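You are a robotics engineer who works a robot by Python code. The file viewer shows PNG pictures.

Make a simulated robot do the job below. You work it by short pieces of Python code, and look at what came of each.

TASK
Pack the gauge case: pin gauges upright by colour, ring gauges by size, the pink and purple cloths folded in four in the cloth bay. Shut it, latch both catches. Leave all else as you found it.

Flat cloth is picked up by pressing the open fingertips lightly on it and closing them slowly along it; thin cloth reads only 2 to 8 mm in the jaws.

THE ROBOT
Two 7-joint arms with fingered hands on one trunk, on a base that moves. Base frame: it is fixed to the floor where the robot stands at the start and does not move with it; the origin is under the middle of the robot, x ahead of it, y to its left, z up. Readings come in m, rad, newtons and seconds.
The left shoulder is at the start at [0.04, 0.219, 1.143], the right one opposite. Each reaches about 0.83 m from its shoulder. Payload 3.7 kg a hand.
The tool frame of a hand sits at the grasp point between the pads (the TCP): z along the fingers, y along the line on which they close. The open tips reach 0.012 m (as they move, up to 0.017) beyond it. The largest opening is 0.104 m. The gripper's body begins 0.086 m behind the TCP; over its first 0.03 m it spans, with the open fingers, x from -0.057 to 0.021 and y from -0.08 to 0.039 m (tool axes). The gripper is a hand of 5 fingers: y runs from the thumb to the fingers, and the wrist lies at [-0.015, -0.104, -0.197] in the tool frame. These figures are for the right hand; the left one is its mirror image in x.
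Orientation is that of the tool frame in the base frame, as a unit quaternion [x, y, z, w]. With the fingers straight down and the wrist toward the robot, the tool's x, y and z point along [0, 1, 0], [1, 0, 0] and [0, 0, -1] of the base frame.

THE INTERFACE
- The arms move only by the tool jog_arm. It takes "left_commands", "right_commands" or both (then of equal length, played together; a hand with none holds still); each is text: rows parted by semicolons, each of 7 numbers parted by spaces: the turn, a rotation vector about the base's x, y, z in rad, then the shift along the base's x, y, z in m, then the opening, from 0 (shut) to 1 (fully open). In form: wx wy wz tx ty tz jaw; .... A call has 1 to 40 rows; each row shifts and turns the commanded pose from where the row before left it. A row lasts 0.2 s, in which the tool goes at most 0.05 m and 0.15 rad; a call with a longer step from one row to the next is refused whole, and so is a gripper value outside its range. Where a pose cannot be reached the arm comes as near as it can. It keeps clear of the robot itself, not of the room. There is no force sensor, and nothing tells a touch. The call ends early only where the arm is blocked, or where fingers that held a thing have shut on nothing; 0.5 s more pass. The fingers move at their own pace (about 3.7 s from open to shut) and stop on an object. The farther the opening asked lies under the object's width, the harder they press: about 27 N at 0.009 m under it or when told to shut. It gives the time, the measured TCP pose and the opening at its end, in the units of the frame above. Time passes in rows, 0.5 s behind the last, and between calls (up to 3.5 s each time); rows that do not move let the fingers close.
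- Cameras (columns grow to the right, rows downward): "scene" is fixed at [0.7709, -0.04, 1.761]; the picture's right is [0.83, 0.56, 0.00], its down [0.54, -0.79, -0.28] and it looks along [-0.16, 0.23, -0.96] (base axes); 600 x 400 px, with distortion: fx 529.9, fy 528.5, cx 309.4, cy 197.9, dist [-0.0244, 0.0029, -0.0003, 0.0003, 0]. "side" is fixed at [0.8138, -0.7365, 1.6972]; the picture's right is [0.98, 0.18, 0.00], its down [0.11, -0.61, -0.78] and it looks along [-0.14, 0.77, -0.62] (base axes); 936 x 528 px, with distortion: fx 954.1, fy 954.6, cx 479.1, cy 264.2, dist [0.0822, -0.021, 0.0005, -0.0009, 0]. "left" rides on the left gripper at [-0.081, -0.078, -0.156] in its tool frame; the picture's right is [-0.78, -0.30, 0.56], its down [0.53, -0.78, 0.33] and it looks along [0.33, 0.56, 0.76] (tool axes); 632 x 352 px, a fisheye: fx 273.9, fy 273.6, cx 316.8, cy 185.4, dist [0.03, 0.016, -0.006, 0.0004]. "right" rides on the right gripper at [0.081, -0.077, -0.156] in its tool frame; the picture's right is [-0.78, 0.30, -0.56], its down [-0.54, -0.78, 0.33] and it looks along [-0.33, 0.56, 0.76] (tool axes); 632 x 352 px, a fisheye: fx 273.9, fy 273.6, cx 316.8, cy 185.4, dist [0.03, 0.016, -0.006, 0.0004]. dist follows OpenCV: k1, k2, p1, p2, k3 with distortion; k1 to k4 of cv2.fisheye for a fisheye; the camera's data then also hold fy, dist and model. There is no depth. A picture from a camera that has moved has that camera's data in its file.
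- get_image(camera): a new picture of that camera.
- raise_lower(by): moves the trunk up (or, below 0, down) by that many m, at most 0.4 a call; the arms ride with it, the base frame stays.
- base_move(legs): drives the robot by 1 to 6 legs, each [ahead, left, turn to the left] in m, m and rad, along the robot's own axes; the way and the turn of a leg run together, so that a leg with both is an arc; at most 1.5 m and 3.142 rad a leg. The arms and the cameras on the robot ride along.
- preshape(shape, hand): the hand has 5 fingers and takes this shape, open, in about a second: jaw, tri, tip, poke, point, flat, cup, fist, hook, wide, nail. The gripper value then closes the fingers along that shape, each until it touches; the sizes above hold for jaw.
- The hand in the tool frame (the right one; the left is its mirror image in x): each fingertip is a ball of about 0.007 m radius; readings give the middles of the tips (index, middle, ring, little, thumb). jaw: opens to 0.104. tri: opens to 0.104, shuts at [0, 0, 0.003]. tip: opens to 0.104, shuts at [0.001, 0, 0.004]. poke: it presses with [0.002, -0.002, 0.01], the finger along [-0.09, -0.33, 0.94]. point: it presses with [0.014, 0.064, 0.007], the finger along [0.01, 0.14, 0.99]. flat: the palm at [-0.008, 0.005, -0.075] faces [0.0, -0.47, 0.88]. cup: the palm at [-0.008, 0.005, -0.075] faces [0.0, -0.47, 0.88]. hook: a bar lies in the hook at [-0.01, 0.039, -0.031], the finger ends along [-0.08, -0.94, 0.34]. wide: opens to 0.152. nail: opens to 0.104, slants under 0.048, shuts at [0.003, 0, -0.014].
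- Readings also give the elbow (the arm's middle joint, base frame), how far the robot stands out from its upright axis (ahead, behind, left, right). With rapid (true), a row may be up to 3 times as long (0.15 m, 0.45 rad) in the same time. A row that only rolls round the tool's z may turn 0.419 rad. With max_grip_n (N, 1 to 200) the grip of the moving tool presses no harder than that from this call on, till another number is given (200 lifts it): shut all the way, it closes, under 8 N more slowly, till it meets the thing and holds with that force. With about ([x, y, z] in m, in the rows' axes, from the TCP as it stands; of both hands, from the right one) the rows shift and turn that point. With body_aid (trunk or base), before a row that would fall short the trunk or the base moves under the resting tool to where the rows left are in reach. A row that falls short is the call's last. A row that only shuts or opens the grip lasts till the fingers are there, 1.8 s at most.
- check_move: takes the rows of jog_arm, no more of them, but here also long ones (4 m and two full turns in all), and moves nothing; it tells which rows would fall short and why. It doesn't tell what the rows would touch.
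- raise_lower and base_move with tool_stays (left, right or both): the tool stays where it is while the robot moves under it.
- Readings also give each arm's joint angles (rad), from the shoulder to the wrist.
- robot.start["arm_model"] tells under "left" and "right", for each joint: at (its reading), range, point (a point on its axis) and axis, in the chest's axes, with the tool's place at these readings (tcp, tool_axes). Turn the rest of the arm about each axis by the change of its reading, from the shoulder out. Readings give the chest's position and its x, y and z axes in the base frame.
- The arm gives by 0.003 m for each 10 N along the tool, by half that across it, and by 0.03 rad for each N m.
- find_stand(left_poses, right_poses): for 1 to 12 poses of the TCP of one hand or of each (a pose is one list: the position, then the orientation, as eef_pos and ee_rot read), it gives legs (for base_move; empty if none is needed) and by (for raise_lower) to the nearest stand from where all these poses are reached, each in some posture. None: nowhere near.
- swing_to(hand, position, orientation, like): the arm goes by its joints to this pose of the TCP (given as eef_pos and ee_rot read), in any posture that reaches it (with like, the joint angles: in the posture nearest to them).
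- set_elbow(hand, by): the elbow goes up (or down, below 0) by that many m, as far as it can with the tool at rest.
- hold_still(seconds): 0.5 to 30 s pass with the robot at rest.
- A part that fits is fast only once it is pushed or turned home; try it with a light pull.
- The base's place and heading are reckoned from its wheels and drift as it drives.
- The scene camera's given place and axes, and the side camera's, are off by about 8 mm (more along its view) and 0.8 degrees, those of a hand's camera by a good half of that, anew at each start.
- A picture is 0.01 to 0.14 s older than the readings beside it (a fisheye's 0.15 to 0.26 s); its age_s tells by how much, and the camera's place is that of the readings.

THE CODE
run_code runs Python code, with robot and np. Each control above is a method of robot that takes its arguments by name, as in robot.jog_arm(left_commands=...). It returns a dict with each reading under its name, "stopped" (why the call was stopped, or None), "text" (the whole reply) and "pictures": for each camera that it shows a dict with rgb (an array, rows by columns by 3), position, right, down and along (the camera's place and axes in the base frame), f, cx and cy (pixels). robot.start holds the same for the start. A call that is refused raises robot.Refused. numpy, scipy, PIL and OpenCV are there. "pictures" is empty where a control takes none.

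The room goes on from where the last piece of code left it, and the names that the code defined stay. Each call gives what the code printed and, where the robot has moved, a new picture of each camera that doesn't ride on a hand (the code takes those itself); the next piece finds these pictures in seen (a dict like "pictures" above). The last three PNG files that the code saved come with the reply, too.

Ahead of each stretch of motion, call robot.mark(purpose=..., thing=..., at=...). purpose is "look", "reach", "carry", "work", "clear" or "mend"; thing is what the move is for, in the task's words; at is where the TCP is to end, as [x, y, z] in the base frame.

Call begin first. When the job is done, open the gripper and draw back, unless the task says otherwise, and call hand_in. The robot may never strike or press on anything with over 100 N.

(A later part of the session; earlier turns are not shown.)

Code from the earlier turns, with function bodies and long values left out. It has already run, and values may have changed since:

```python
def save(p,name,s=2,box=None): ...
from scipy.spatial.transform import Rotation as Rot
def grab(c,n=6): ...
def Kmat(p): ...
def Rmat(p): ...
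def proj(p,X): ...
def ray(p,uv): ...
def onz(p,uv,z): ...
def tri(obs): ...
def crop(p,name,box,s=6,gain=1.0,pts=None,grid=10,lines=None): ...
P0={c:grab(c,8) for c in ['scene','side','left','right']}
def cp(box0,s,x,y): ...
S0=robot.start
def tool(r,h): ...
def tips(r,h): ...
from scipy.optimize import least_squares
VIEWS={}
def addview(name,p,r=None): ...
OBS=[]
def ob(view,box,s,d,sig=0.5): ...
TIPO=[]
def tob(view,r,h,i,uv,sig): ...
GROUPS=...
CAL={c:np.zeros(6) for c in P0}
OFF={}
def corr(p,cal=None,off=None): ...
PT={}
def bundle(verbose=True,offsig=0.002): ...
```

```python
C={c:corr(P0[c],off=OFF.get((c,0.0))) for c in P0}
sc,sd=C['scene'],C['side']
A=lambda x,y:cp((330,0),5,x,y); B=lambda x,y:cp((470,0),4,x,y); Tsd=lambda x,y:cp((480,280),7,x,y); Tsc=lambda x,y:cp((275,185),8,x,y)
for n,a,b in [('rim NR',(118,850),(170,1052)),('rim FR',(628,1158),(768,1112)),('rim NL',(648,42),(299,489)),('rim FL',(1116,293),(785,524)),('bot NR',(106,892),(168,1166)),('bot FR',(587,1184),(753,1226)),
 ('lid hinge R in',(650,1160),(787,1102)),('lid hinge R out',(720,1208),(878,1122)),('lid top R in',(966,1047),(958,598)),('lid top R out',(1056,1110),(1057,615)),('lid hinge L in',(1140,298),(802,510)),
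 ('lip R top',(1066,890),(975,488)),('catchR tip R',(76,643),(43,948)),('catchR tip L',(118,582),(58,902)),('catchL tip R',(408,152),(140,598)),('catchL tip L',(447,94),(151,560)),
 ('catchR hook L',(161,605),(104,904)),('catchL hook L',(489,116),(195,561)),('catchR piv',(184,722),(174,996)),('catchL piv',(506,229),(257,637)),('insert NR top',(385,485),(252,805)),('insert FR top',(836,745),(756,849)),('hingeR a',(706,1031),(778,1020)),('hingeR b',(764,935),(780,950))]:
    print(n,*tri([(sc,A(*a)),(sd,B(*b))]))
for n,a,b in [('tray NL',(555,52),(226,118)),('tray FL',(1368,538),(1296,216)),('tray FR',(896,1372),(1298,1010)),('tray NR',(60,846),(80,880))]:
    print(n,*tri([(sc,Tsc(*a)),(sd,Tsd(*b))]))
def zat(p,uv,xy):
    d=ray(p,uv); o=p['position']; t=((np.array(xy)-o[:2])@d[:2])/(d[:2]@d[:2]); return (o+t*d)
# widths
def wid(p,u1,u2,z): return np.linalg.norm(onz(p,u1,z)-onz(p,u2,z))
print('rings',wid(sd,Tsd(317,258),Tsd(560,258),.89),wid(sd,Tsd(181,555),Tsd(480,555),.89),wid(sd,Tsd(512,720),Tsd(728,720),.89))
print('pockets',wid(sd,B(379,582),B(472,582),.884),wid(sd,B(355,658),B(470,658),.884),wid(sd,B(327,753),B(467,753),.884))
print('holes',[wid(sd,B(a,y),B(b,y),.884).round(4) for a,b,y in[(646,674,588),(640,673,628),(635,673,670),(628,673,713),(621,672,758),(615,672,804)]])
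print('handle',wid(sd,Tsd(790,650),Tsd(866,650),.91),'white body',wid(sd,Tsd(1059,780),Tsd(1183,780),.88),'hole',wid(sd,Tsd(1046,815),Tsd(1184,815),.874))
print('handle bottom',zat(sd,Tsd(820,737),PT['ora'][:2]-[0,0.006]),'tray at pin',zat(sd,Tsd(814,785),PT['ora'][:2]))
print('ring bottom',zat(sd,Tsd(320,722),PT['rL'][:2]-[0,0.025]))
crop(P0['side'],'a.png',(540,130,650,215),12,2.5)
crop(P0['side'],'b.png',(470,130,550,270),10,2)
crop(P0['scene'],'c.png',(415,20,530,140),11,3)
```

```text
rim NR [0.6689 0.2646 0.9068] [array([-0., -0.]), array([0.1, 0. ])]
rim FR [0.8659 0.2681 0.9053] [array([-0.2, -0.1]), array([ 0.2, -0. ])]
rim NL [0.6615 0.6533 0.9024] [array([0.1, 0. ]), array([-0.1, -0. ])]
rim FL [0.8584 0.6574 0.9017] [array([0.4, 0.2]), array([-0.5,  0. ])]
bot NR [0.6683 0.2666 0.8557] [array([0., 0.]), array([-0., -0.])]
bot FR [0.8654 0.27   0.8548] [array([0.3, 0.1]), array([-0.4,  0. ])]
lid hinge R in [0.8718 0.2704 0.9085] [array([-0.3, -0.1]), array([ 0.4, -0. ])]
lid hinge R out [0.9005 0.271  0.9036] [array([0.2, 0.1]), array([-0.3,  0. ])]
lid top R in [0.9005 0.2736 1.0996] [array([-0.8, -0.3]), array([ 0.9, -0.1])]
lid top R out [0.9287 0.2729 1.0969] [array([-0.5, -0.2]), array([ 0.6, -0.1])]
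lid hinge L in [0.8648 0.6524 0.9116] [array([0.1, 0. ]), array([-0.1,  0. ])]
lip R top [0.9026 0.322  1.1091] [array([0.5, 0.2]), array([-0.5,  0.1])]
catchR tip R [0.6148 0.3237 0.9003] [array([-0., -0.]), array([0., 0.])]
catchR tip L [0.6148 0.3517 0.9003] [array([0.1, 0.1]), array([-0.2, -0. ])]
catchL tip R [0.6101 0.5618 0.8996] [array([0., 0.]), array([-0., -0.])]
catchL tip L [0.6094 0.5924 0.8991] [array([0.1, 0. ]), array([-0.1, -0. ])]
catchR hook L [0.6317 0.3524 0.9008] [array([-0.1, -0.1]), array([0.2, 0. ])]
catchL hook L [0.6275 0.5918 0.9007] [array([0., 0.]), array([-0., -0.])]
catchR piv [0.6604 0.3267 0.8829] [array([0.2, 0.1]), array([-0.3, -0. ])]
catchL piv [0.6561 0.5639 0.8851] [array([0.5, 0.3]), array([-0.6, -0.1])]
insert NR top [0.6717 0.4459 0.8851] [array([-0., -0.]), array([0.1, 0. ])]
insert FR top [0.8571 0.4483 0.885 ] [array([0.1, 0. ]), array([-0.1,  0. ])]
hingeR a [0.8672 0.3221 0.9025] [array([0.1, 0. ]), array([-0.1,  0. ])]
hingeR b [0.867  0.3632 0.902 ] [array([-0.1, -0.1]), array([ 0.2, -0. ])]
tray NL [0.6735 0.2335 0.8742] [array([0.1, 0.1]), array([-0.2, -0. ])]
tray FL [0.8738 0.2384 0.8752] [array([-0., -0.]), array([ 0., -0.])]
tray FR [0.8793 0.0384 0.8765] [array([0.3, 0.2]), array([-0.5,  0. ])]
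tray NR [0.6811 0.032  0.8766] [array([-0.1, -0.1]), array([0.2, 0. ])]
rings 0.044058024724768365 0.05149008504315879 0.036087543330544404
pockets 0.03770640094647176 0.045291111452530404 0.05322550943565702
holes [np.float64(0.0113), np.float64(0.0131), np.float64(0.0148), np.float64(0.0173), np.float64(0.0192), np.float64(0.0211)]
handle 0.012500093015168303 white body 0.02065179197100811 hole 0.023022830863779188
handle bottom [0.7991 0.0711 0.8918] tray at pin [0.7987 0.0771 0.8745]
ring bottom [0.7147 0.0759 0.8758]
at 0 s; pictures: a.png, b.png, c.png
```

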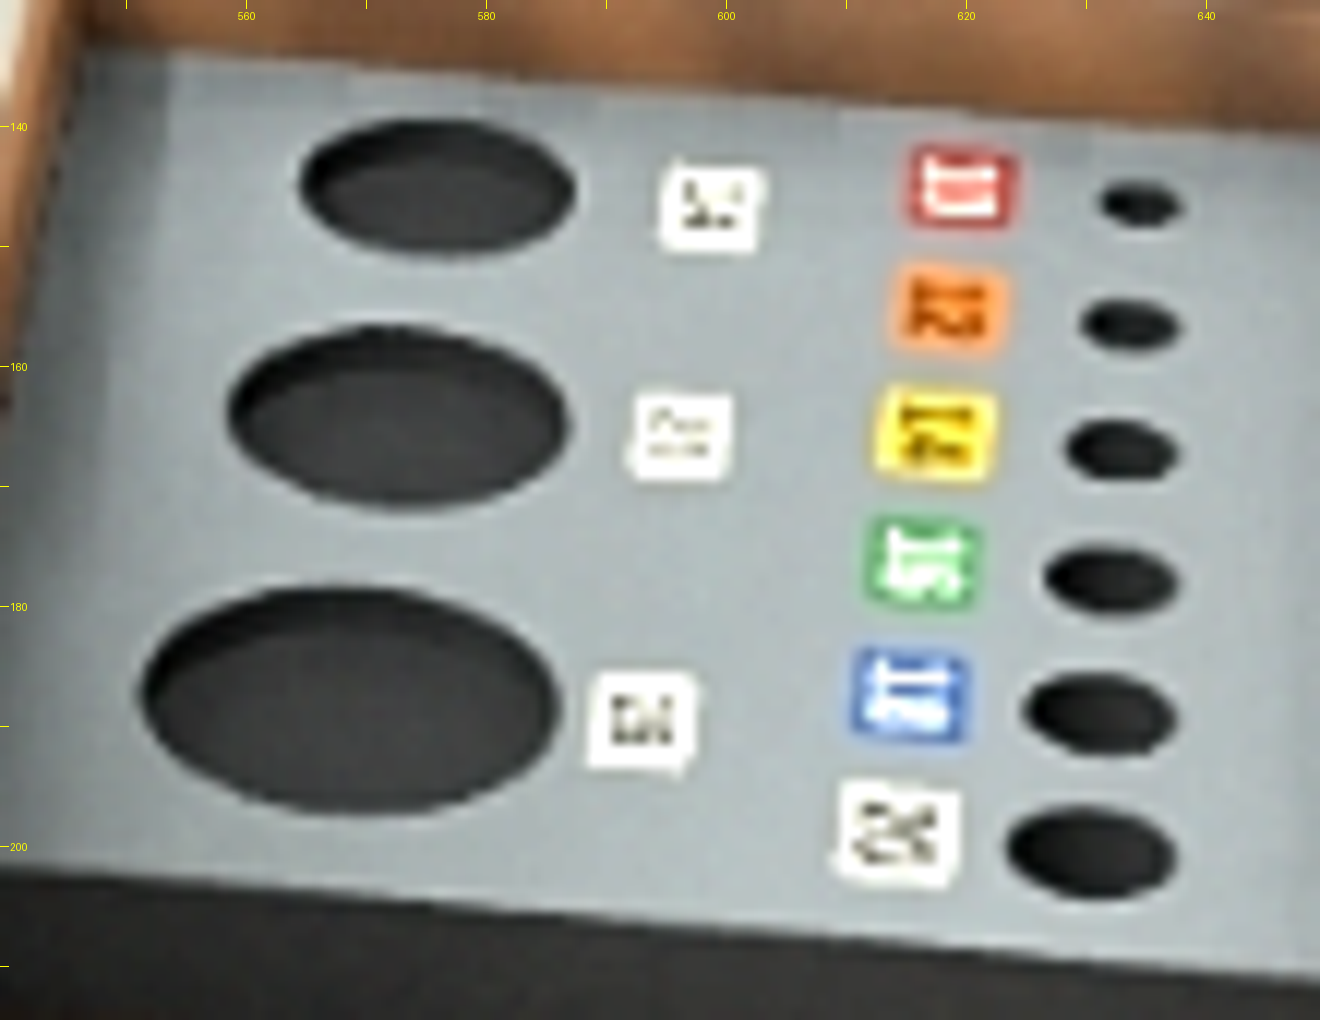

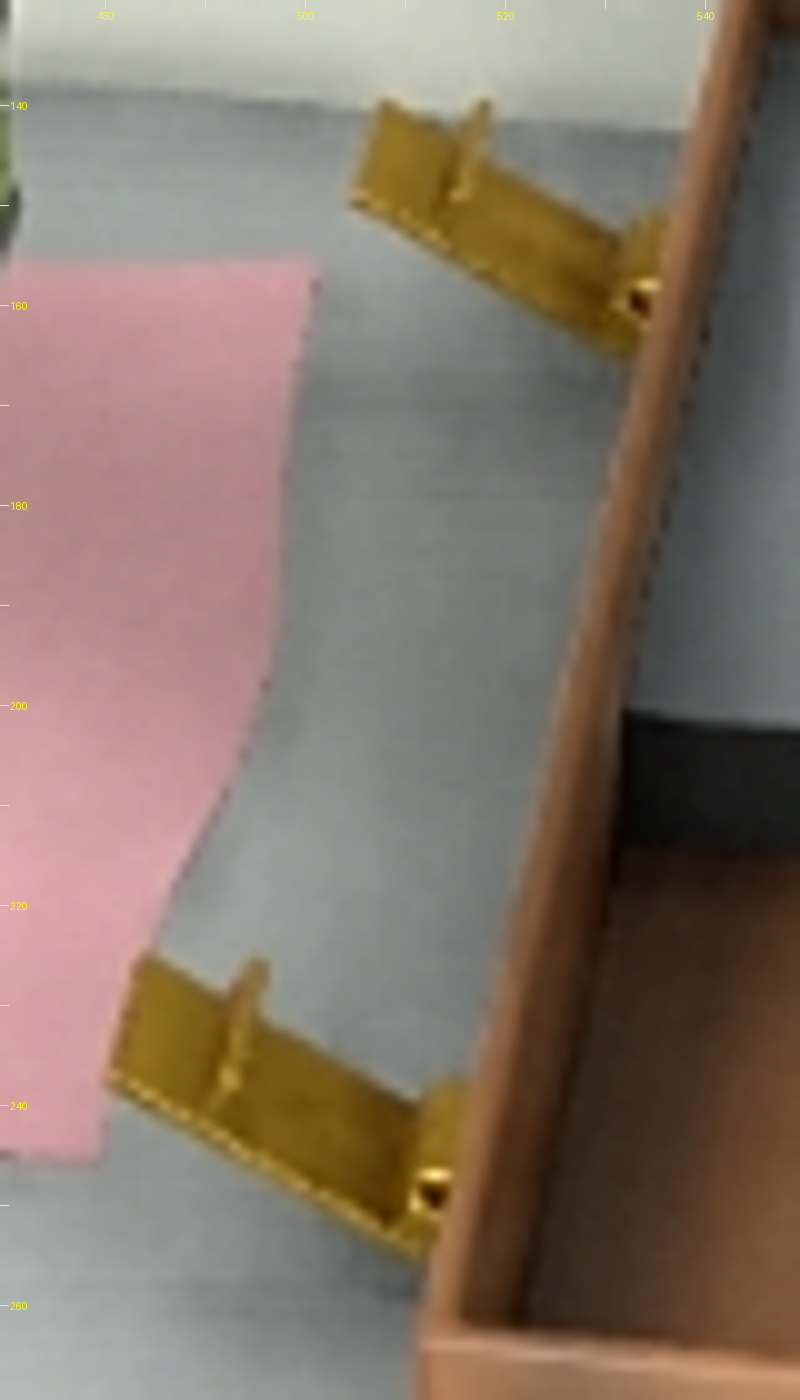

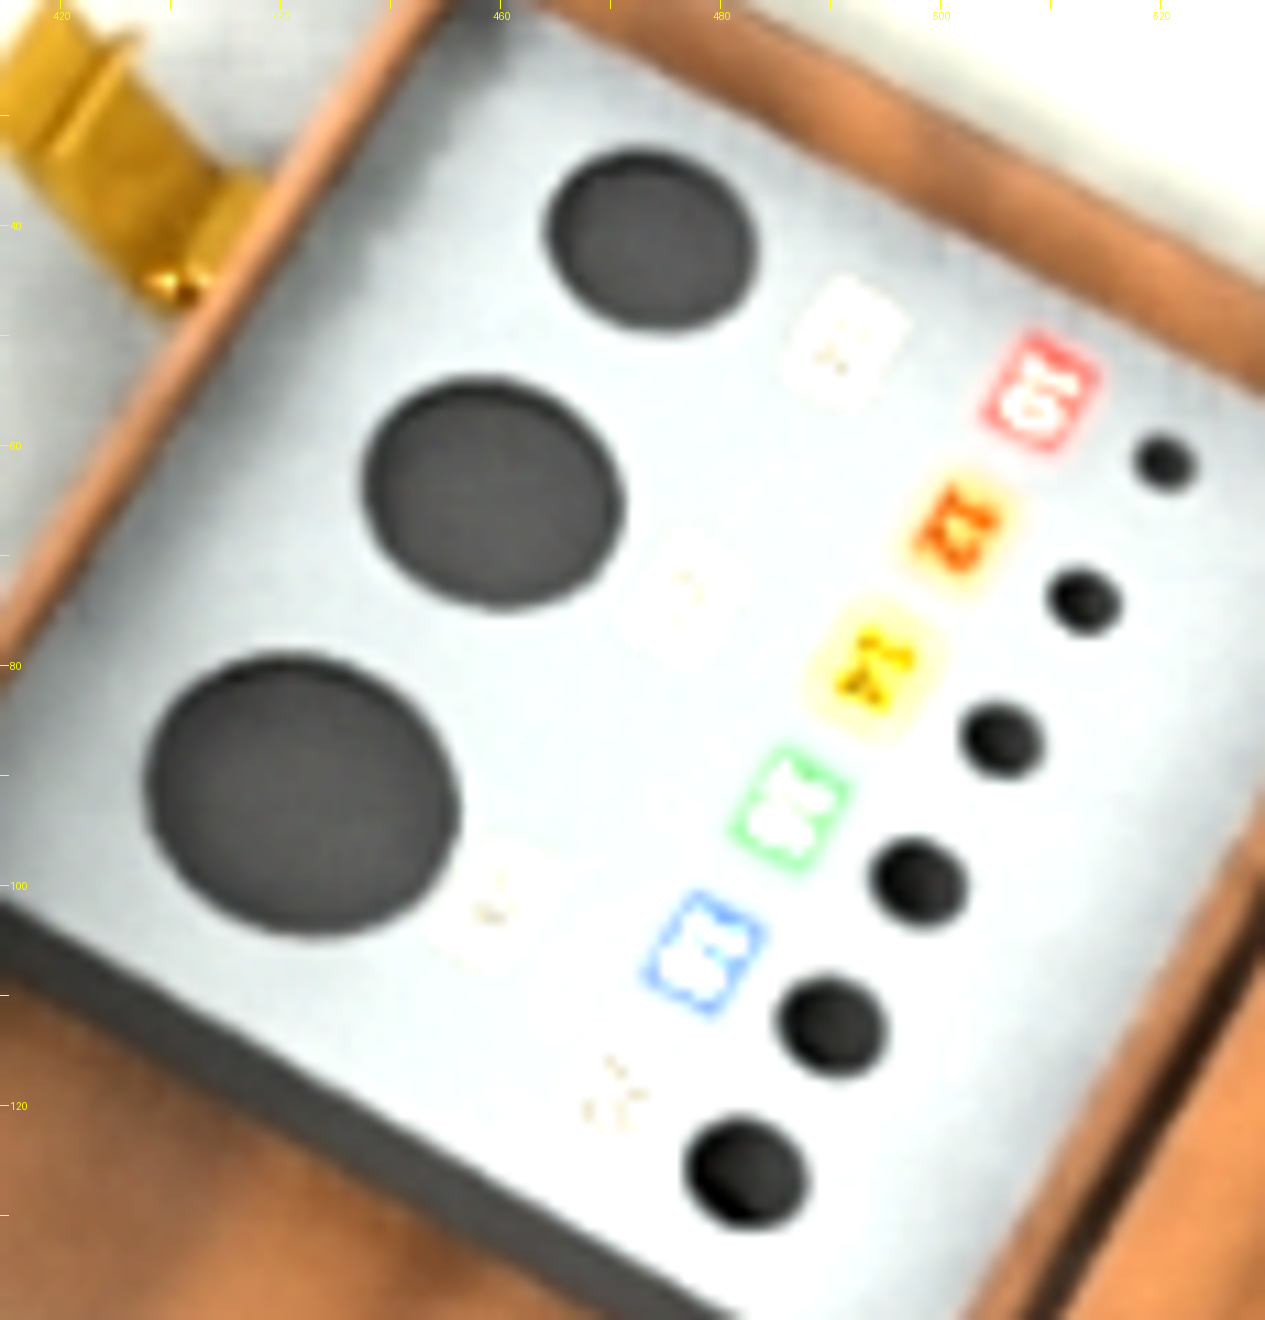

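```python
print('table NL corner',onz(sd,cp((300,90),7,385,270),0.856),'left edge',onz(sd,cp((300,90),7,1500,358),0.856),onz(sc,A(520,35),0.856))
print('table far edge',onz(sd,B(965,1200),0.856),onz(sd,(716,482),0.856), onz(sc,(404,399),0.856))
print('wall left at floor', onz(sc,(215,68),0.0),onz(sc,(110,5),0.0))
for z in [0.8,0.9,1.0,1.1]: print('chest corner',z,onz(sc,(27,33),z),onz(sc,(8,56),z))
print('chest side pts',[zat(sd,uv,(0.1,-0.12)) for uv in [(45,215),(20,150),(0,240)]])
for z in [0.15,0.25,0.35]: print('base',z,onz(sc,(106,288),z),onz(sc,(150,272),z),onz(sc,(103,115),z),onz(sc,(135,121),z),onz(sc,(10,225),z))
AM=S0['arm_model']
def fk(h,q,chest):
    m=AM[h]; pts=[np.array(p) for p in m['point']]; ax=[np.array(a)/np.linalg.norm(a) for a in m['axis']]
    R=np.eye(3); t=np.zeros(3); out=[]
    for i in range(7):
        out.append(R@pts[i]+t)
        Ri=Rot.from_rotvec(ax[i]*(q[i]-m['at'][i])).as_matrix()
        t=t+R@(pts[i]-Ri@pts[i]); R=R@Ri
    T=np.array(m['tool_axes']).T
    cp_,cR=chest
    return cR@(R@np.array(m['tcp'])+t)+cp_, cR@R@T, [cR@o+cp_ for o in out]
def chest_of(r): return np.array(r['chest position']),np.array(r['chest axes']).T
print(fk('left',S0['left_joint angles'],chest_of(S0)))
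RD=np.array([[0,1,0],[1,0,0],[0,0,-1.]]).T
def ori(yaw=0,pitch=0,roll=0):
    # yaw about z (deg); pitch>0: fingers point forward (wrist lower); roll about the forward axis
    return Rot.from_euler('z',yaw,degrees=True).as_matrix()@Rot.from_euler('y',-pitch,degrees=True).as_matrix()@Rot.from_euler('x',roll,degrees=True).as_matrix()@RD
def quat(R): return Rot.from_matrix(R).as_quat().tolist()
poses=[[0.8485,0.0788,0.912]+quat(ori(0)),[0.812,0.63,0.912]+quat(ori(0)),[0.812,0.63,0.97]+quat(ori(0)),[0.8485,0.0788,0.97]+quat(ori(0)),[0.713,0.1,0.885]+quat(ori(0)),[0.718,0.618,0.89]+quat(ori(0))]
print(robot.find_stand(left_poses=poses))
save(P0['side'],'a.png',2)
```

```text
table NL corner [0.3309 0.6581 0.856 ] left edge [0.6099 0.6627 0.856 ] [0.6118 0.6644 0.856 ]
table far edge [0.935  0.2945 0.856 ] [ 0.938  -0.0174  0.856 ] [ 0.9395 -0.0011  0.856 ]
wall left at floor [-0.0737  0.6354  0.    ] [-0.5759  0.6297  0.    ]
chest corner 0.8 [-0.0637  0.1788  0.8   ] [-0.059   0.1168  0.8   ]
chest corner 0.9 [0.0231 0.1566 0.9   ] [0.0273 0.101  0.9   ]
chest corner 1.0 [0.1099 0.1343 1.    ] [0.1136 0.0853 1.    ]
chest corner 1.1 [0.1967 0.1121 1.1   ] [0.1999 0.0695 1.1   ]
chest side pts [array([ 0.2276, -0.0151,  1.1243]), array([ 0.2266, -0.0157,  1.2012]), array([ 0.1879, -0.0401,  1.1057])]
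base 0.15 [ 0.1707 -0.2029  0.15  ] [ 0.2503 -0.0912  0.15  ] [-0.2042  0.2307  0.15  ] [-0.1026  0.2728  0.15  ] [-0.2027 -0.2196  0.15  ]
base 0.25 [ 0.2077 -0.1923  0.25  ] [ 0.2823 -0.0875  0.25  ] [-0.1438  0.2142  0.25  ] [-0.0486  0.2537  0.25  ] [-0.1425 -0.208   0.25  ]
base 0.35 [ 0.2447 -0.1818  0.35  ] [ 0.3143 -0.0839  0.35  ] [-0.0834  0.1977  0.35  ] [0.0055 0.2346 0.35  ] [-0.0822 -0.1964  0.35  ]
(array([0.5314, 0.2967, 1.0337]), array([[ 0.    ,  1.    , -0.0059],
       [ 1.    , -0.    , -0.0004],
       [-0.0004, -0.0059, -1.    ]]), [array([0.0401, 0.1505, 1.1431]), array([0.0401, 0.219 , 1.1431]), array([0.0949, 0.2912, 1.1143]), array([0.238 , 0.4527, 1.058 ]), array([0.3089, 0.4165, 1.1113]), array([0.4281, 0.3118, 1.2315]), array([0.461 , 0.3118, 1.1874])])
{'stopped': None, 'text': 'legs: [[0.225, 0.225, 0.0], [0.0, 0.0, -0.524]]\nby: 0.0', 'legs': [[0.225, 0.225, 0.0], [0.0, 0.0, -0.524]], 'by': 0.0, 'pictures': {}}
at 0 s; pictures: scene, side, a.png
```

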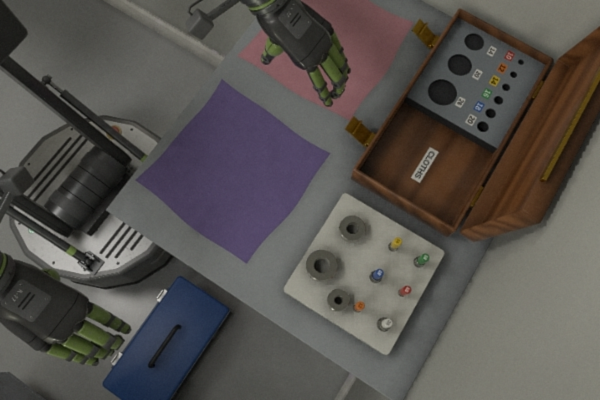

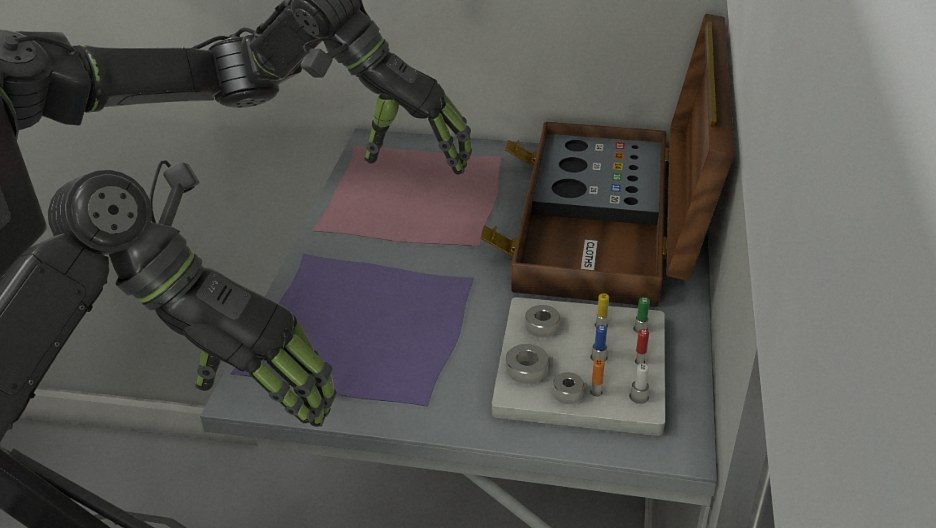

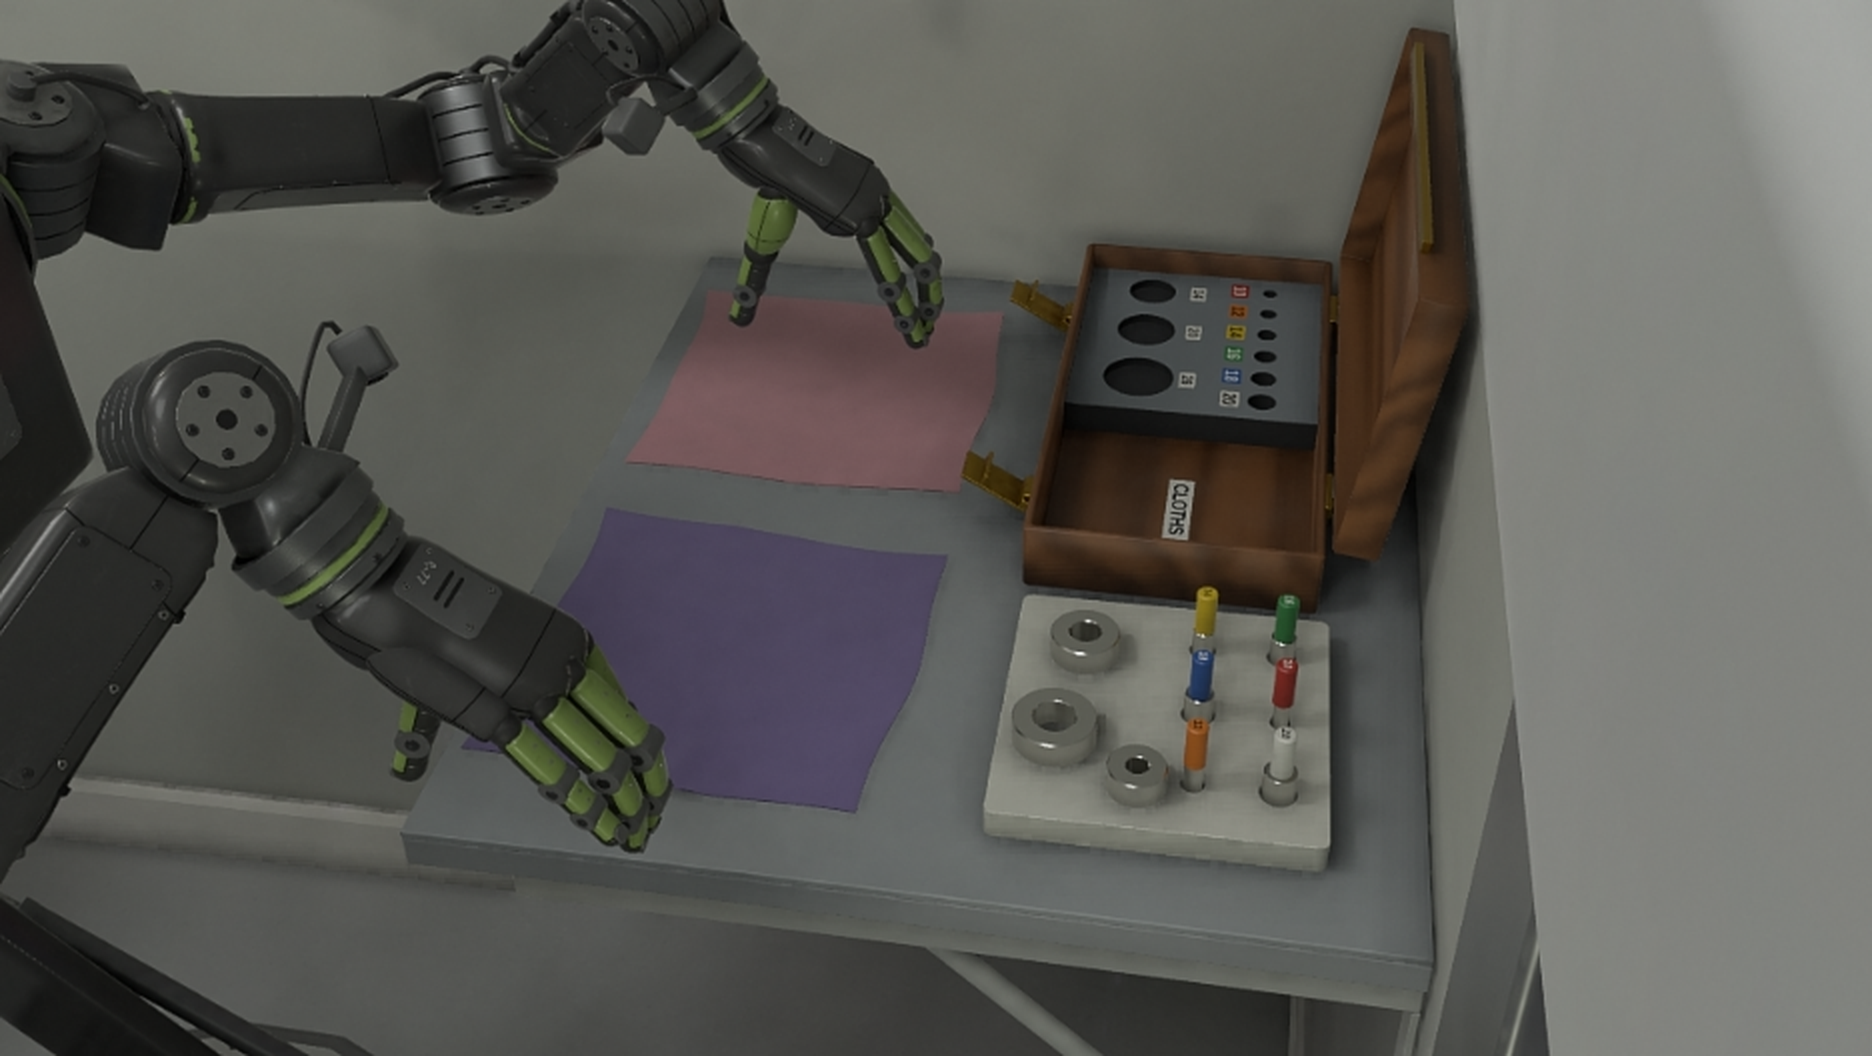

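```python
rc=C['right']; Rb=lambda x,y:cp((20,110),4,x,y); Sc=lambda x,y:cp((0,0),4,x,y)
print('toolbox',tri([(sc,Sc(718,1100)),(rc,Rb(450,782))]),tri([(sc,Sc(922,1238)),(rc,Rb(542,597))]),tri([(sc,Sc(408,1537)),(rc,Rb(829,951))]))
print('base screw',tri([(sc,Sc(472,1053)),(rc,Rb(166,832))]))
print('ram foot',tri([(sc,Sc(357,1045)),(rc,Rb(88,875))]))
def ony(p,uv,y):
    d=ray(p,uv);o=p['position'];return o+d*(y-o[1])/d[1]
for uv in [(0,450),(120,528)]: print('link',ony(sd,uv,-0.12),ony(sd,uv,0.12))
for uv in [(45,225),(17,140),(0,262)]: print('chest',ony(sd,uv,-0.12),ony(sd,uv,0.12))
print('bracket',ony(sd,(470,478),0.0),ony(sd,(550,528),0.0))
def chest_at(x,y,th,z=1.1425): return np.array([x,y,z]),Rot.from_euler('z',th,degrees=True).as_matrix()
def ik(h,p,R,chest,q0=None,w=0.002,elbow_max_y=None):
    rg=np.array(AM[h]['range']); q0=np.array(AM[h]['at'] if q0 is None else q0)
    def f(q):
        P,Q,J=fk(h,q,chest)
        e=[P-p,0.2*Rot.from_matrix(Q@R.T).as_rotvec(),w*(q-q0)]
        if elbow_max_y is not None: e.append([0.3*max(0,J[3][1]-elbow_max_y)])
        return np.concatenate(e)
    s=least_squares(f,np.clip(q0,rg[:,0]+.051,rg[:,1]-.051),bounds=(rg[:,0]+.05,rg[:,1]-.05))
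    P,Q,J=fk(h,s.x,chest)
    return s.x,np.linalg.norm(P-p)+0.2*np.linalg.norm(Rot.from_matrix(Q@R.T).as_rotvec()),J
print(ori(0,0,20)@np.array([0.015,-0.104,-0.197]))
for st in [(0.18,0.12,0),(0.18,0.15,-10),(0.15,0.15,-15),(0.2,0.15,0)]:
    ch=chest_at(*st); print(st)
    for n,p,R in [('whi',PT['whi'],ori(-25,0,0)),('whi20',PT['whi'],ori(-25,0,20)),('red',PT['red'],ori(-20,0,25)),('h20',PT['h20']+[0,0,.04],ori(10,0,20)),('h10',PT['h10']+[0,0,.04],ori(15,0,25)),('pS',PT['pS'],ori(15,0,0)),('rL',PT['rL'],ori(-20))]:
        q,e,J=ik('left',p,R,ch); print('  ',n,round(e,4),q.round(2),'elbow',J[3].round(2),'wrist',J[5].round(2))
```

```text
toolbox (array([ 0.3219, -0.049 ,  0.1285]), [array([-0.1,  0.2]), array([-0.2, -0.1])]) (array([ 0.5109, -0.046 ,  0.1156]), [array([-0. ,  0.1]), array([-0.1, -0. ])]) (array([ 0.33  , -0.4272,  0.1346]), [array([-0.6,  0.3]), array([-0.3, -0.4])])
base screw (array([ 0.4289, -0.0529,  1.0162]), [array([-18.9, -33.5]), array([ 76.7, -51.2])])
ram foot (array([ 0.4588, -0.0712,  1.1583]), [array([-25.7, -32.4]), array([ 253.2, -198. ])])
link [ 0.1589 -0.12    0.8729] [-0.0991  0.12    0.5526]
link [ 0.2698 -0.12    0.7584] [0.0554 0.12   0.3931]
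chest [ 0.3103 -0.12    1.1958] [0.1117 0.12   1.0022]
chest [ 0.3131 -0.12    1.2819] [0.1156 0.12   1.122 ]
chest [ 0.2515 -0.12    1.147 ] [0.0298 0.12   0.9341]
bracket [0.6608 0.     0.7816] [0.7596 0.     0.7095]
[-0.104  -0.0533  0.1902]
(0.18, 0.12, 0)
   whi 0.0001 [ 1.28 -0.07 -0.91  0.78  0.72 -1.17  0.24] elbow [0.52 0.3  1.07] wrist [0.76 0.14 1.12]
   whi20 0.0001 [ 1.32 -0.14 -1.1   0.79  0.5  -1.24  0.32] elbow [0.52 0.28 1.08] wrist [0.73 0.07 1.11]
   red 0.0001 [ 1.29 -0.01 -1.13  0.97  0.43 -1.35  0.39] elbow [0.52 0.32 1.06] wrist [0.72 0.11 1.11]
   h20 0.0 [ 1.13  0.65 -0.89  1.31  0.49 -1.47  0.48] elbow [0.46 0.52 1.04] wrist [0.72 0.4  1.11]
   h10 0.0001 [ 1.16  0.78 -0.86  1.04  0.51 -1.28  0.26] elbow [0.44 0.55 1.06] wrist [0.73 0.54 1.11]
   pS 0.0 [ 0.68  1.12 -0.51  1.46  0.95 -1.14  0.41] elbow [0.32 0.62 1.04] wrist [0.61 0.61 1.08]
   rL 0.0 [ 1.01  0.22 -1.    1.63  0.56 -1.49  0.71] elbow [0.49 0.39 0.99] wrist [0.62 0.15 1.09]
(0.18, 0.15, -10)
   whi 0.0001 [ 1.22  0.14 -0.9   1.02  0.68 -1.26  0.39] elbow [0.56 0.34 1.05] wrist [0.76 0.14 1.12]
   whi20 0.0001 [ 1.28  0.05 -1.08  0.99  0.47 -1.36  0.43] elbow [0.56 0.31 1.06] wrist [0.73 0.07 1.11]
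   red 0.0001 [ 1.25  0.18 -1.11  1.15  0.41 -1.47  0.48] elbow [0.56 0.34 1.05] wrist [0.72 0.11 1.11]
   h20 0.0 [ 1.01  0.87 -0.8   1.52  0.52 -1.57  0.59] elbow [0.48 0.56 1.04] wrist [0.72 0.4  1.11]
   h10 0.0 [ 0.97  1.05 -0.75  1.31  0.56 -1.37  0.4 ] elbow [0.45 0.6  1.06] wrist [0.73 0.54 1.11]
   pS 0.0001 [ 0.72  1.56 -0.91  1.67  1.12 -0.86  0.74] elbow [0.33 0.67 1.14] wrist [0.61 0.61 1.08]
   rL 0.0 [ 0.96  0.35 -0.95  1.74  0.53 -1.57  0.81] elbow [0.52 0.4  0.98] wrist [0.62 0.15 1.09]
(0.15, 0.15, -15)
   whi 0.0001 [ 1.23  0.22 -0.86  0.95  0.7  -1.24  0.35] elbow [0.55 0.33 1.05] wrist [0.76 0.14 1.12]
   whi20 0.0001 [ 1.29  0.14 -1.05  0.94  0.48 -1.33  0.4 ] elbow [0.55 0.3  1.07] wrist [0.73 0.07 1.11]
   red 0.0001 [ 1.25  0.26 -1.07  1.1   0.42 -1.44  0.45] elbow [0.55 0.34 1.06] wrist [0.72 0.11 1.11]
   h20 0.0 [ 0.99  0.94 -0.77  1.46  0.53 -1.53  0.58] elbow [0.47 0.55 1.05] wrist [0.72 0.4  1.11]
   h10 0.0 [ 0.95  1.11 -0.73  1.23  0.58 -1.33  0.38] elbow [0.44 0.59 1.07] wrist [0.73 0.54 1.11]
   pS 0.0001 [ 0.77  1.62 -1.01  1.6   1.18 -0.8   0.72] elbow [0.33 0.66 1.15] wrist [0.61 0.61 1.08]
   rL 0.0 [ 0.96  0.43 -0.89  1.71  0.55 -1.53  0.79] elbow [0.51 0.4  0.98] wrist [0.62 0.15 1.09]
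(0.2, 0.15, 0)
   whi 0.0001 [ 1.27 -0.09 -0.94  0.85  0.69 -1.2   0.33] elbow [0.54 0.32 1.06] wrist [0.76 0.14 1.12]
   whi20 0.0001 [ 1.31 -0.19 -1.12  0.82  0.48 -1.28  0.38] elbow [0.54 0.29 1.07] wrist [0.73 0.07 1.11]
   red 0.0001 [ 1.28 -0.05 -1.16  1.01  0.42 -1.41  0.45] elbow [0.54 0.33 1.06] wrist [0.72 0.11 1.11]
   h20 0.0 [ 1.11  0.65 -0.91  1.44  0.48 -1.56  0.56] elbow [0.48 0.55 1.04] wrist [0.72 0.4  1.11]
   h10 0.0 [ 1.1   0.82 -0.85  1.24  0.5  -1.38  0.36] elbow [0.45 0.59 1.05] wrist [0.73 0.54 1.11]
   pS 0.0 [ 0.62  1.18 -0.53  1.62  0.93 -1.14  0.56] elbow [0.33 0.66 1.05] wrist [0.61 0.61 1.08]
   rL 0.0 [ 1.01  0.16 -1.04  1.65  0.52 -1.53  0.78] elbow [0.51 0.4  0.98] wrist [0.62 0.15 1.09]
at 0 s; pictures: none, as the robot has not moved
```

```python
th=np.linspace(0,2*np.pi,73)
L=[proj(sc,np.c_[r*np.cos(th),r*np.sin(th),np.full_like(th,z)]) for r,z in[(0.28,0.2),(0.29,0.03)]]
crop(P0['scene'],'a.png',(0,90,240,330),6,2.0,lines=L)
print('cabinet floor line',onz(rc,(292,245),0),onz(rc,(253,350),0),onz(rc,(295,238),0),onz(rc,(180,168),0))
for z in (0.0,0.4,0.8,0.9):print(z,onz(sc,(10,371),z),onz(sc,(45,399),z))
L=[proj(rc,np.c_[r*np.cos(th),r*np.sin(th),np.full_like(th,z)]) for r,z in[(0.28,0.2),(0.29,0.03)]]
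crop(P0['right'],'b.png',(0,240,260,352),6,2.5,lines=L)
crop(P0['right'],'c.png',(200,60,632,352),3,2)
for st in [(0.05,0.14,-35),(0.05,0.15,-40),(0.07,0.17,-30)]:
    ch=chest_at(*st); print(st)
    for n,p,R in [('whi',PT['whi'],ori(-20,0,0)),('whi20',PT['whi'],ori(-25,0,20)),('red',PT['red'],ori(-20,0,25)),('h20',PT['h20']+[0,0,.04],ori(10,0,20)),('h10',PT['h10']+[0,0,.04],ori(15,0,25)),('h10',PT['h10']+[0,0,.04],ori(0,0,30)),('pS',PT['pS'],ori(15,0,15)),('rL',PT['rL'],ori(-20))]:
        q,e,J=ik('left',p,R,ch); print('  ',n,round(e,4),q.round(2),'elbow',J[3].round(2),'wrist',J[5].round(2))
```

```text
cabinet floor line [ 0.8881 -0.5839  0.    ] [ 0.3467 -0.5933  0.    ] [ 0.9294 -0.5852  0.    ] [0.9215 0.0698 0.    ]
0.0 [ 0.0308 -0.5908  0.    ] [ 0.178  -0.5918  0.    ]
0.4 [ 0.198  -0.4636  0.4   ] [ 0.3117 -0.4644  0.4   ]
0.8 [ 0.3653 -0.3365  0.8   ] [ 0.4454 -0.3371  0.8   ]
0.9 [ 0.4071 -0.3047  0.9   ] [ 0.4788 -0.3052  0.9   ]
(0.05, 0.14, -35)
   whi 0.0001 [ 1.22  0.6  -0.73  0.82  0.73 -1.18  0.3 ] elbow [0.51 0.29 1.07] wrist [0.76 0.13 1.12]
   whi20 0.0001 [ 1.26  0.55 -0.9   0.86  0.53 -1.24  0.27] elbow [0.51 0.27 1.07] wrist [0.73 0.07 1.11]
   red 0.0001 [ 1.2   0.67 -0.91  1.01  0.47 -1.32  0.34] elbow [0.51 0.31 1.06] wrist [0.72 0.11 1.11]
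   h20 0.0 [ 0.82  1.3  -0.66  1.2   0.72 -1.29  0.52] elbow [0.45 0.5  1.09] wrist [0.72 0.4  1.11]
   h10 0.0001 [ 0.83  1.37 -0.68  0.82  0.79 -1.07  0.24] elbow [0.44 0.51 1.1 ] wrist [0.73 0.54 1.11]
   h10 0.0001 [ 0.74  1.5  -0.8   0.95  0.98 -0.88  0.1 ] elbow [0.42 0.54 1.13] wrist [0.71 0.54 1.1 ]
   pS 0.0001 [ 0.91  1.8  -1.34  1.37  1.15 -0.77  0.71] elbow [0.35 0.58 1.18] wrist [0.63 0.56 1.08]
   rL 0.0 [ 0.82  0.87 -0.64  1.66  0.69 -1.4   0.72] elbow [0.48 0.39 1.01] wrist [0.62 0.15 1.09]
(0.05, 0.15, -40)
   whi 0.0001 [ 1.15  0.72 -0.68  0.94  0.73 -1.22  0.35] elbow [0.52 0.3  1.06] wrist [0.76 0.13 1.12]
   whi20 0.0001 [ 1.2   0.67 -0.86  0.98  0.53 -1.28  0.31] elbow [0.53 0.28 1.06] wrist [0.73 0.07 1.11]
   red 0.0 [ 1.14  0.79 -0.87  1.11  0.47 -1.37  0.37] elbow [0.52 0.32 1.06] wrist [0.72 0.11 1.11]
   h20 0.0 [ 0.76  1.5  -0.79  1.27  0.87 -1.21  0.65] elbow [0.45 0.51 1.13] wrist [0.72 0.4  1.11]
   h10 0.0002 [ 0.11  1.34  0.26  0.91  0.61 -1.16  0.18] elbow [0.44 0.51 1.08] wrist [0.73 0.54 1.11]
   h10 0.0001 [ 0.03  1.17  0.62  1.03  0.46 -1.15 -0.23] elbow [0.43 0.51 1.03] wrist [0.71 0.54 1.1 ]
   pS 0.0001 [ 1.04  1.92 -1.52  1.42  1.15 -0.74  0.74] elbow [0.36 0.58 1.19] wrist [0.63 0.56 1.08]
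   rL 0.0 [ 0.73  0.98 -0.59  1.72  0.71 -1.39  0.79] elbow [0.49 0.4  1.02] wrist [0.62 0.15 1.09]
(0.07, 0.17, -30)
   whi 0.0001 [ 1.28  0.41 -0.79  0.73  0.68 -1.16  0.34] elbow [0.52 0.29 1.07] wrist [0.76 0.13 1.12]
   whi20 0.0001 [ 1.32  0.34 -0.97  0.73  0.5  -1.21  0.3 ] elbow [0.52 0.27 1.08] wrist [0.73 0.07 1.11]
   red 0.0001 [ 1.26  0.48 -0.98  0.92  0.44 -1.33  0.37] elbow [0.52 0.31 1.07] wrist [0.72 0.11 1.11]
   h20 0.0 [ 0.91  1.15 -0.69  1.27  0.6  -1.41  0.56] elbow [0.46 0.53 1.07] wrist [0.72 0.4  1.11]
   h10 0.0 [ 0.87  1.29 -0.68  1.    0.68 -1.2   0.35] elbow [0.44 0.56 1.09] wrist [0.73 0.54 1.11]
   h10 0.0 [ 0.77  1.4  -0.73  1.12  0.8  -1.03  0.2 ] elbow [0.42 0.58 1.11] wrist [0.71 0.54 1.1 ]
   pS 0.0001 [ 0.83  1.72 -1.17  1.51  1.01 -0.9   0.83] elbow [0.36 0.62 1.17] wrist [0.63 0.56 1.08]
   rL 0.0 [ 0.92  0.68 -0.75  1.6   0.61 -1.45  0.75] elbow [0.49 0.4  1.  ] wrist [0.62 0.15 1.09]
at 0 s; pictures: a.png, b.png, c.png
```

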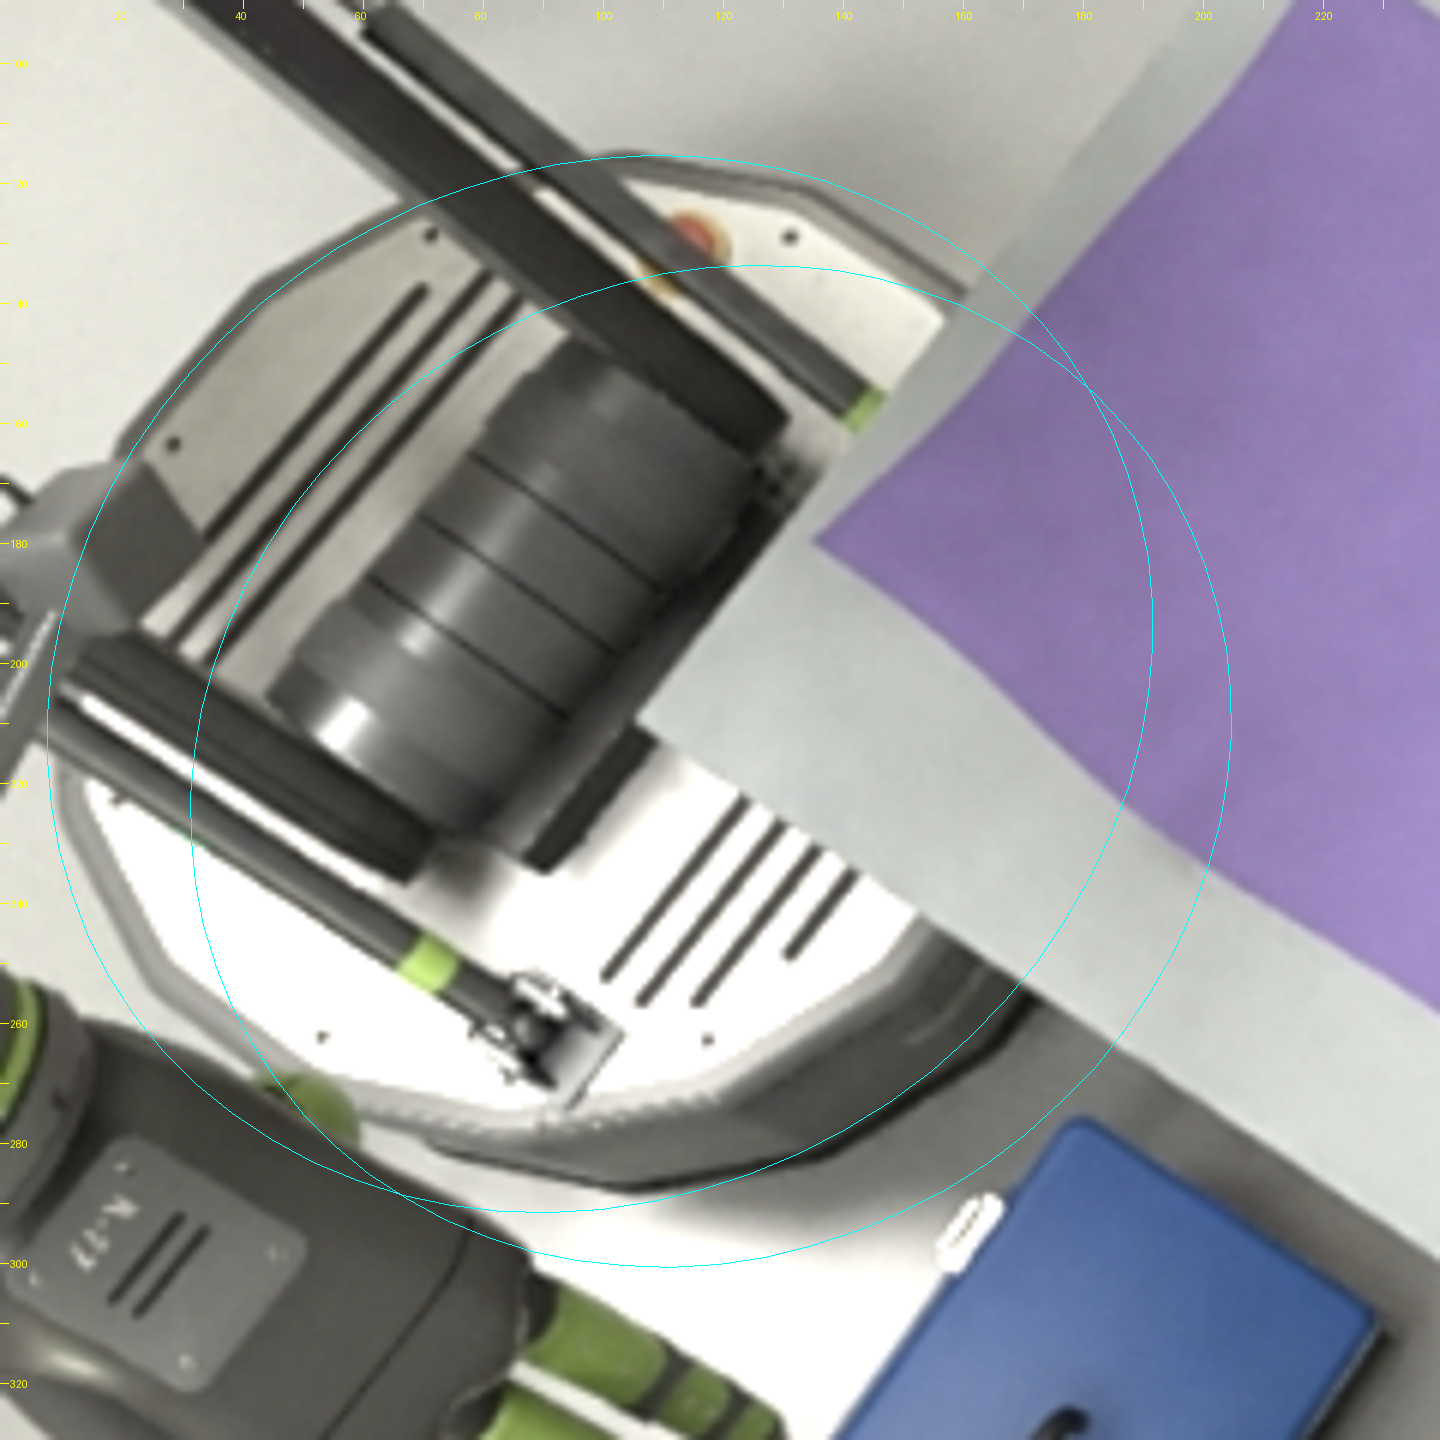

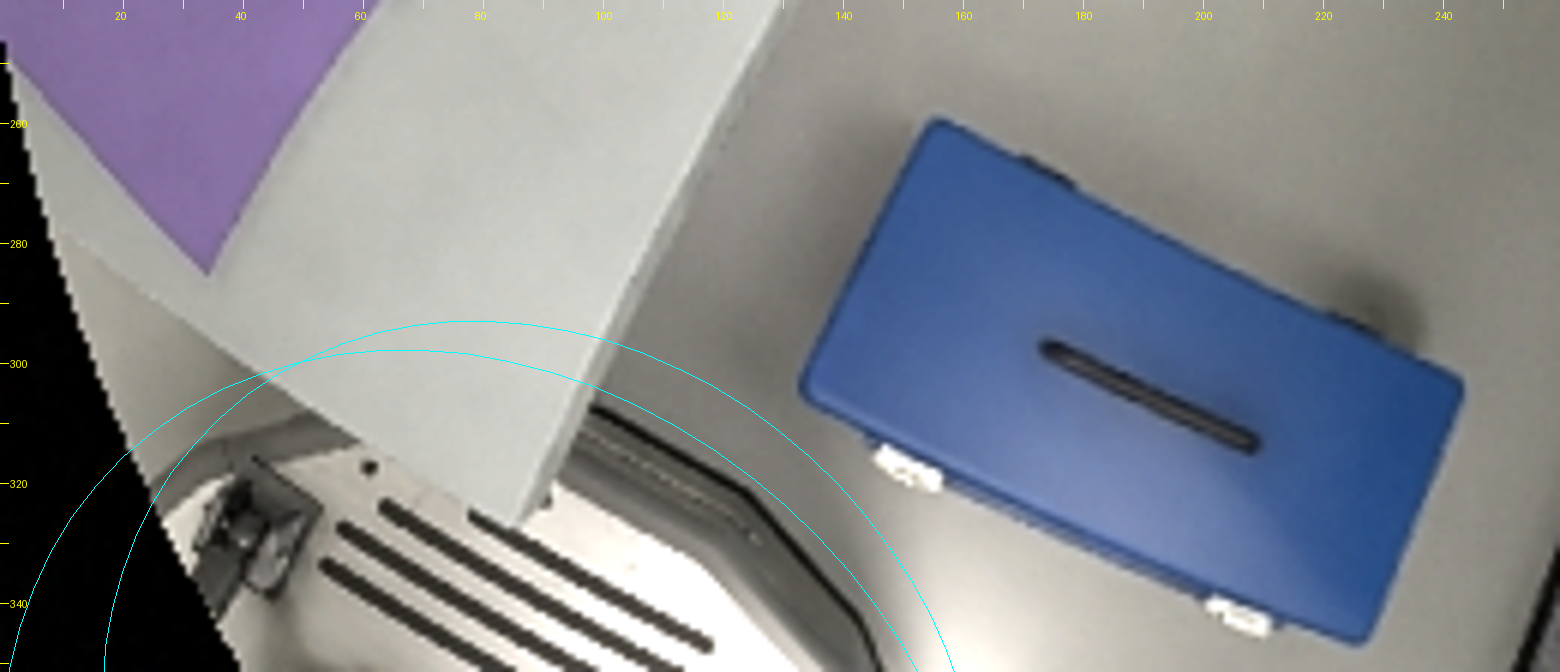

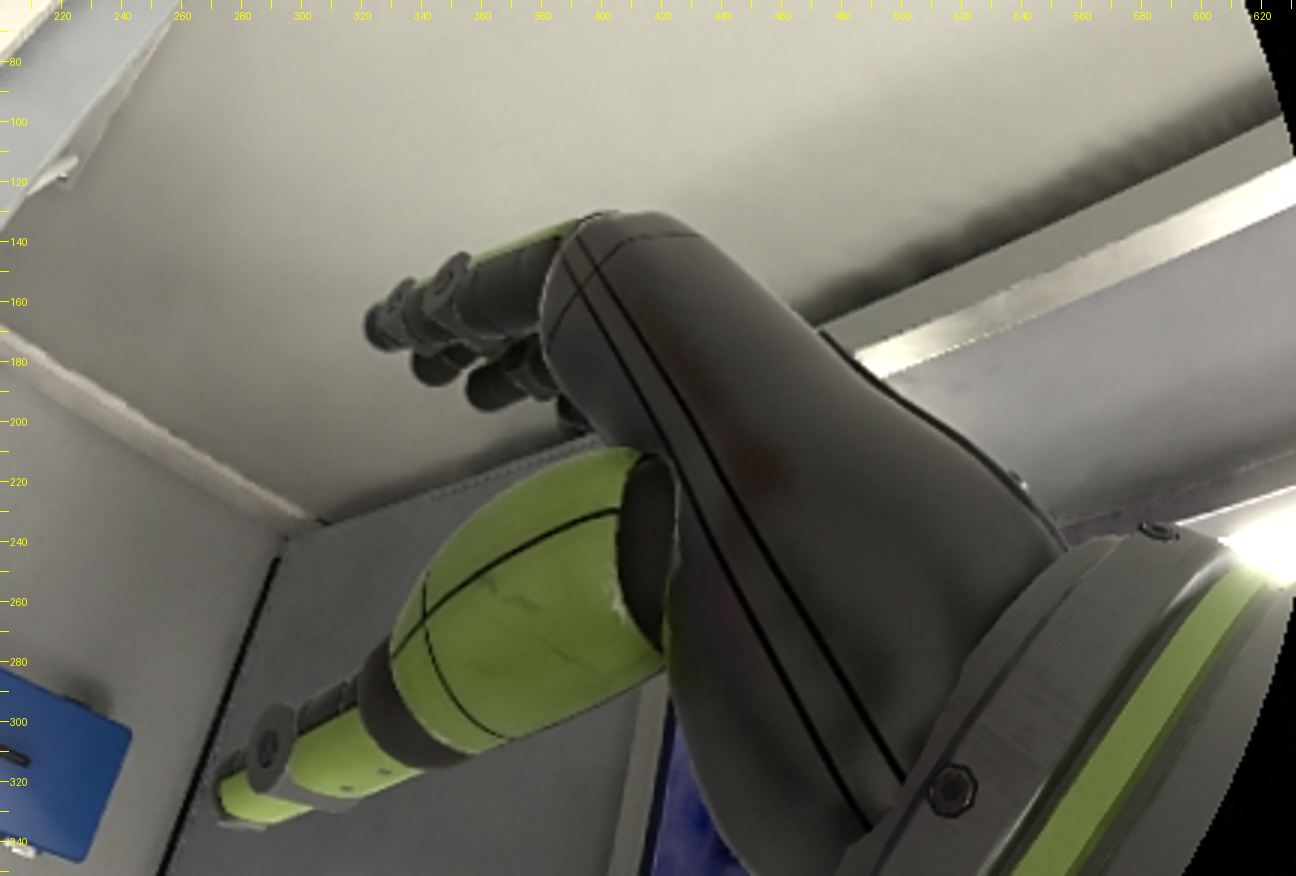

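```python
from scipy.spatial.transform import Slerp
ST={'r':S0}; CMD={}; JAW={'left':1.0,'right':1.0}
def sync(r=None):
    r=r or ST['r']
    for h in('left','right'): CMD[h]=tool(r,h)
def show(r,hs=('left',)):
    ST['r']=r
    s='t %.1f stop %s base %s'%(r['time'],r['stopped'],r['robot x, y, heading'])
    for h in hs:
        p,R=tool(r,h); e=''
        if h in CMD: e=' err %s %.3f'%(((p-CMD[h][0])*1000).round(1),Rot.from_matrix(R@CMD[h][1].T).magnitude())
        s+='\n %s %s w %.4f elbow %s%s'%(h,p,r[h+'_width'],r[h+'_elbow'],e)
    print(s)
robot.mark(purpose='reach',thing='white pin gauge',at=[0.67,0.08,1.03])
r=robot.base_move(legs=[[0.015,0.154,-0.611]])
r=robot.preshape(shape='tri',hand='left'); print(r['text']); ST['r']=r; sync()
p=grab('left',6); addview('left1',p,r); crop(p,'a.png',(100,0,560,352),3.5,1.3)
```

```text
time: 3.5
left_eef_pos: [0.6681, 0.0921, 1.0312]
left_ee_rot: [0.882, 0.472, -0.001, -0.004]
left_width: 0.1021
left_shape: tri
left_fingertips: [[-0.008, 0.0579, 0.0034], [0.009, 0.0588, 0.0036], [0.0248, -0.0073, -0.0529], [0.0366, -0.009, -0.0558], [-0.001, -0.0596, 0.0023]]
left_joint angles: [1.087, 0.862, -0.581, 1.81, 0.955, -1.698, 0.559]
left_elbow: [0.5081, 0.3861, 1.0581]
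right_eef_pos: [0.3928, -0.2506, 1.045]
right_ee_rot: [0.881, 0.473, -0.003, -0.005]
right_width: 0.1037
right_shape: jaw
right_fingertips: [[0.0056, 0.0583, 0.0034], [-0.0116, 0.0593, 0.0043], [-0.0278, 0.0595, 0.0006], [-0.0431, 0.0572, -0.0191], [-0.0004, -0.0594, 0.0023]]
right_joint angles: [1.433, 0.675, -1.047, 1.974, -2.117, 1.766, -2.059]
right_elbow: [0.0821, -0.36, 1.1181]
trunk travel left (down, up): [-0.38, 0.091]
robot x, y, heading: [0.0602, 0.1432, -0.587]
stands out: [0.61, 0.36, 0.53, 0.48]
chest position: [0.0615, 0.1401, 1.1425]
chest axes: [[0.8314, -0.5557, -0.0023], [0.5557, 0.8314, -0.0005], [0.0022, -0.0008, 1.0]]
at 4 s; pictures: scene, side, a.png
```

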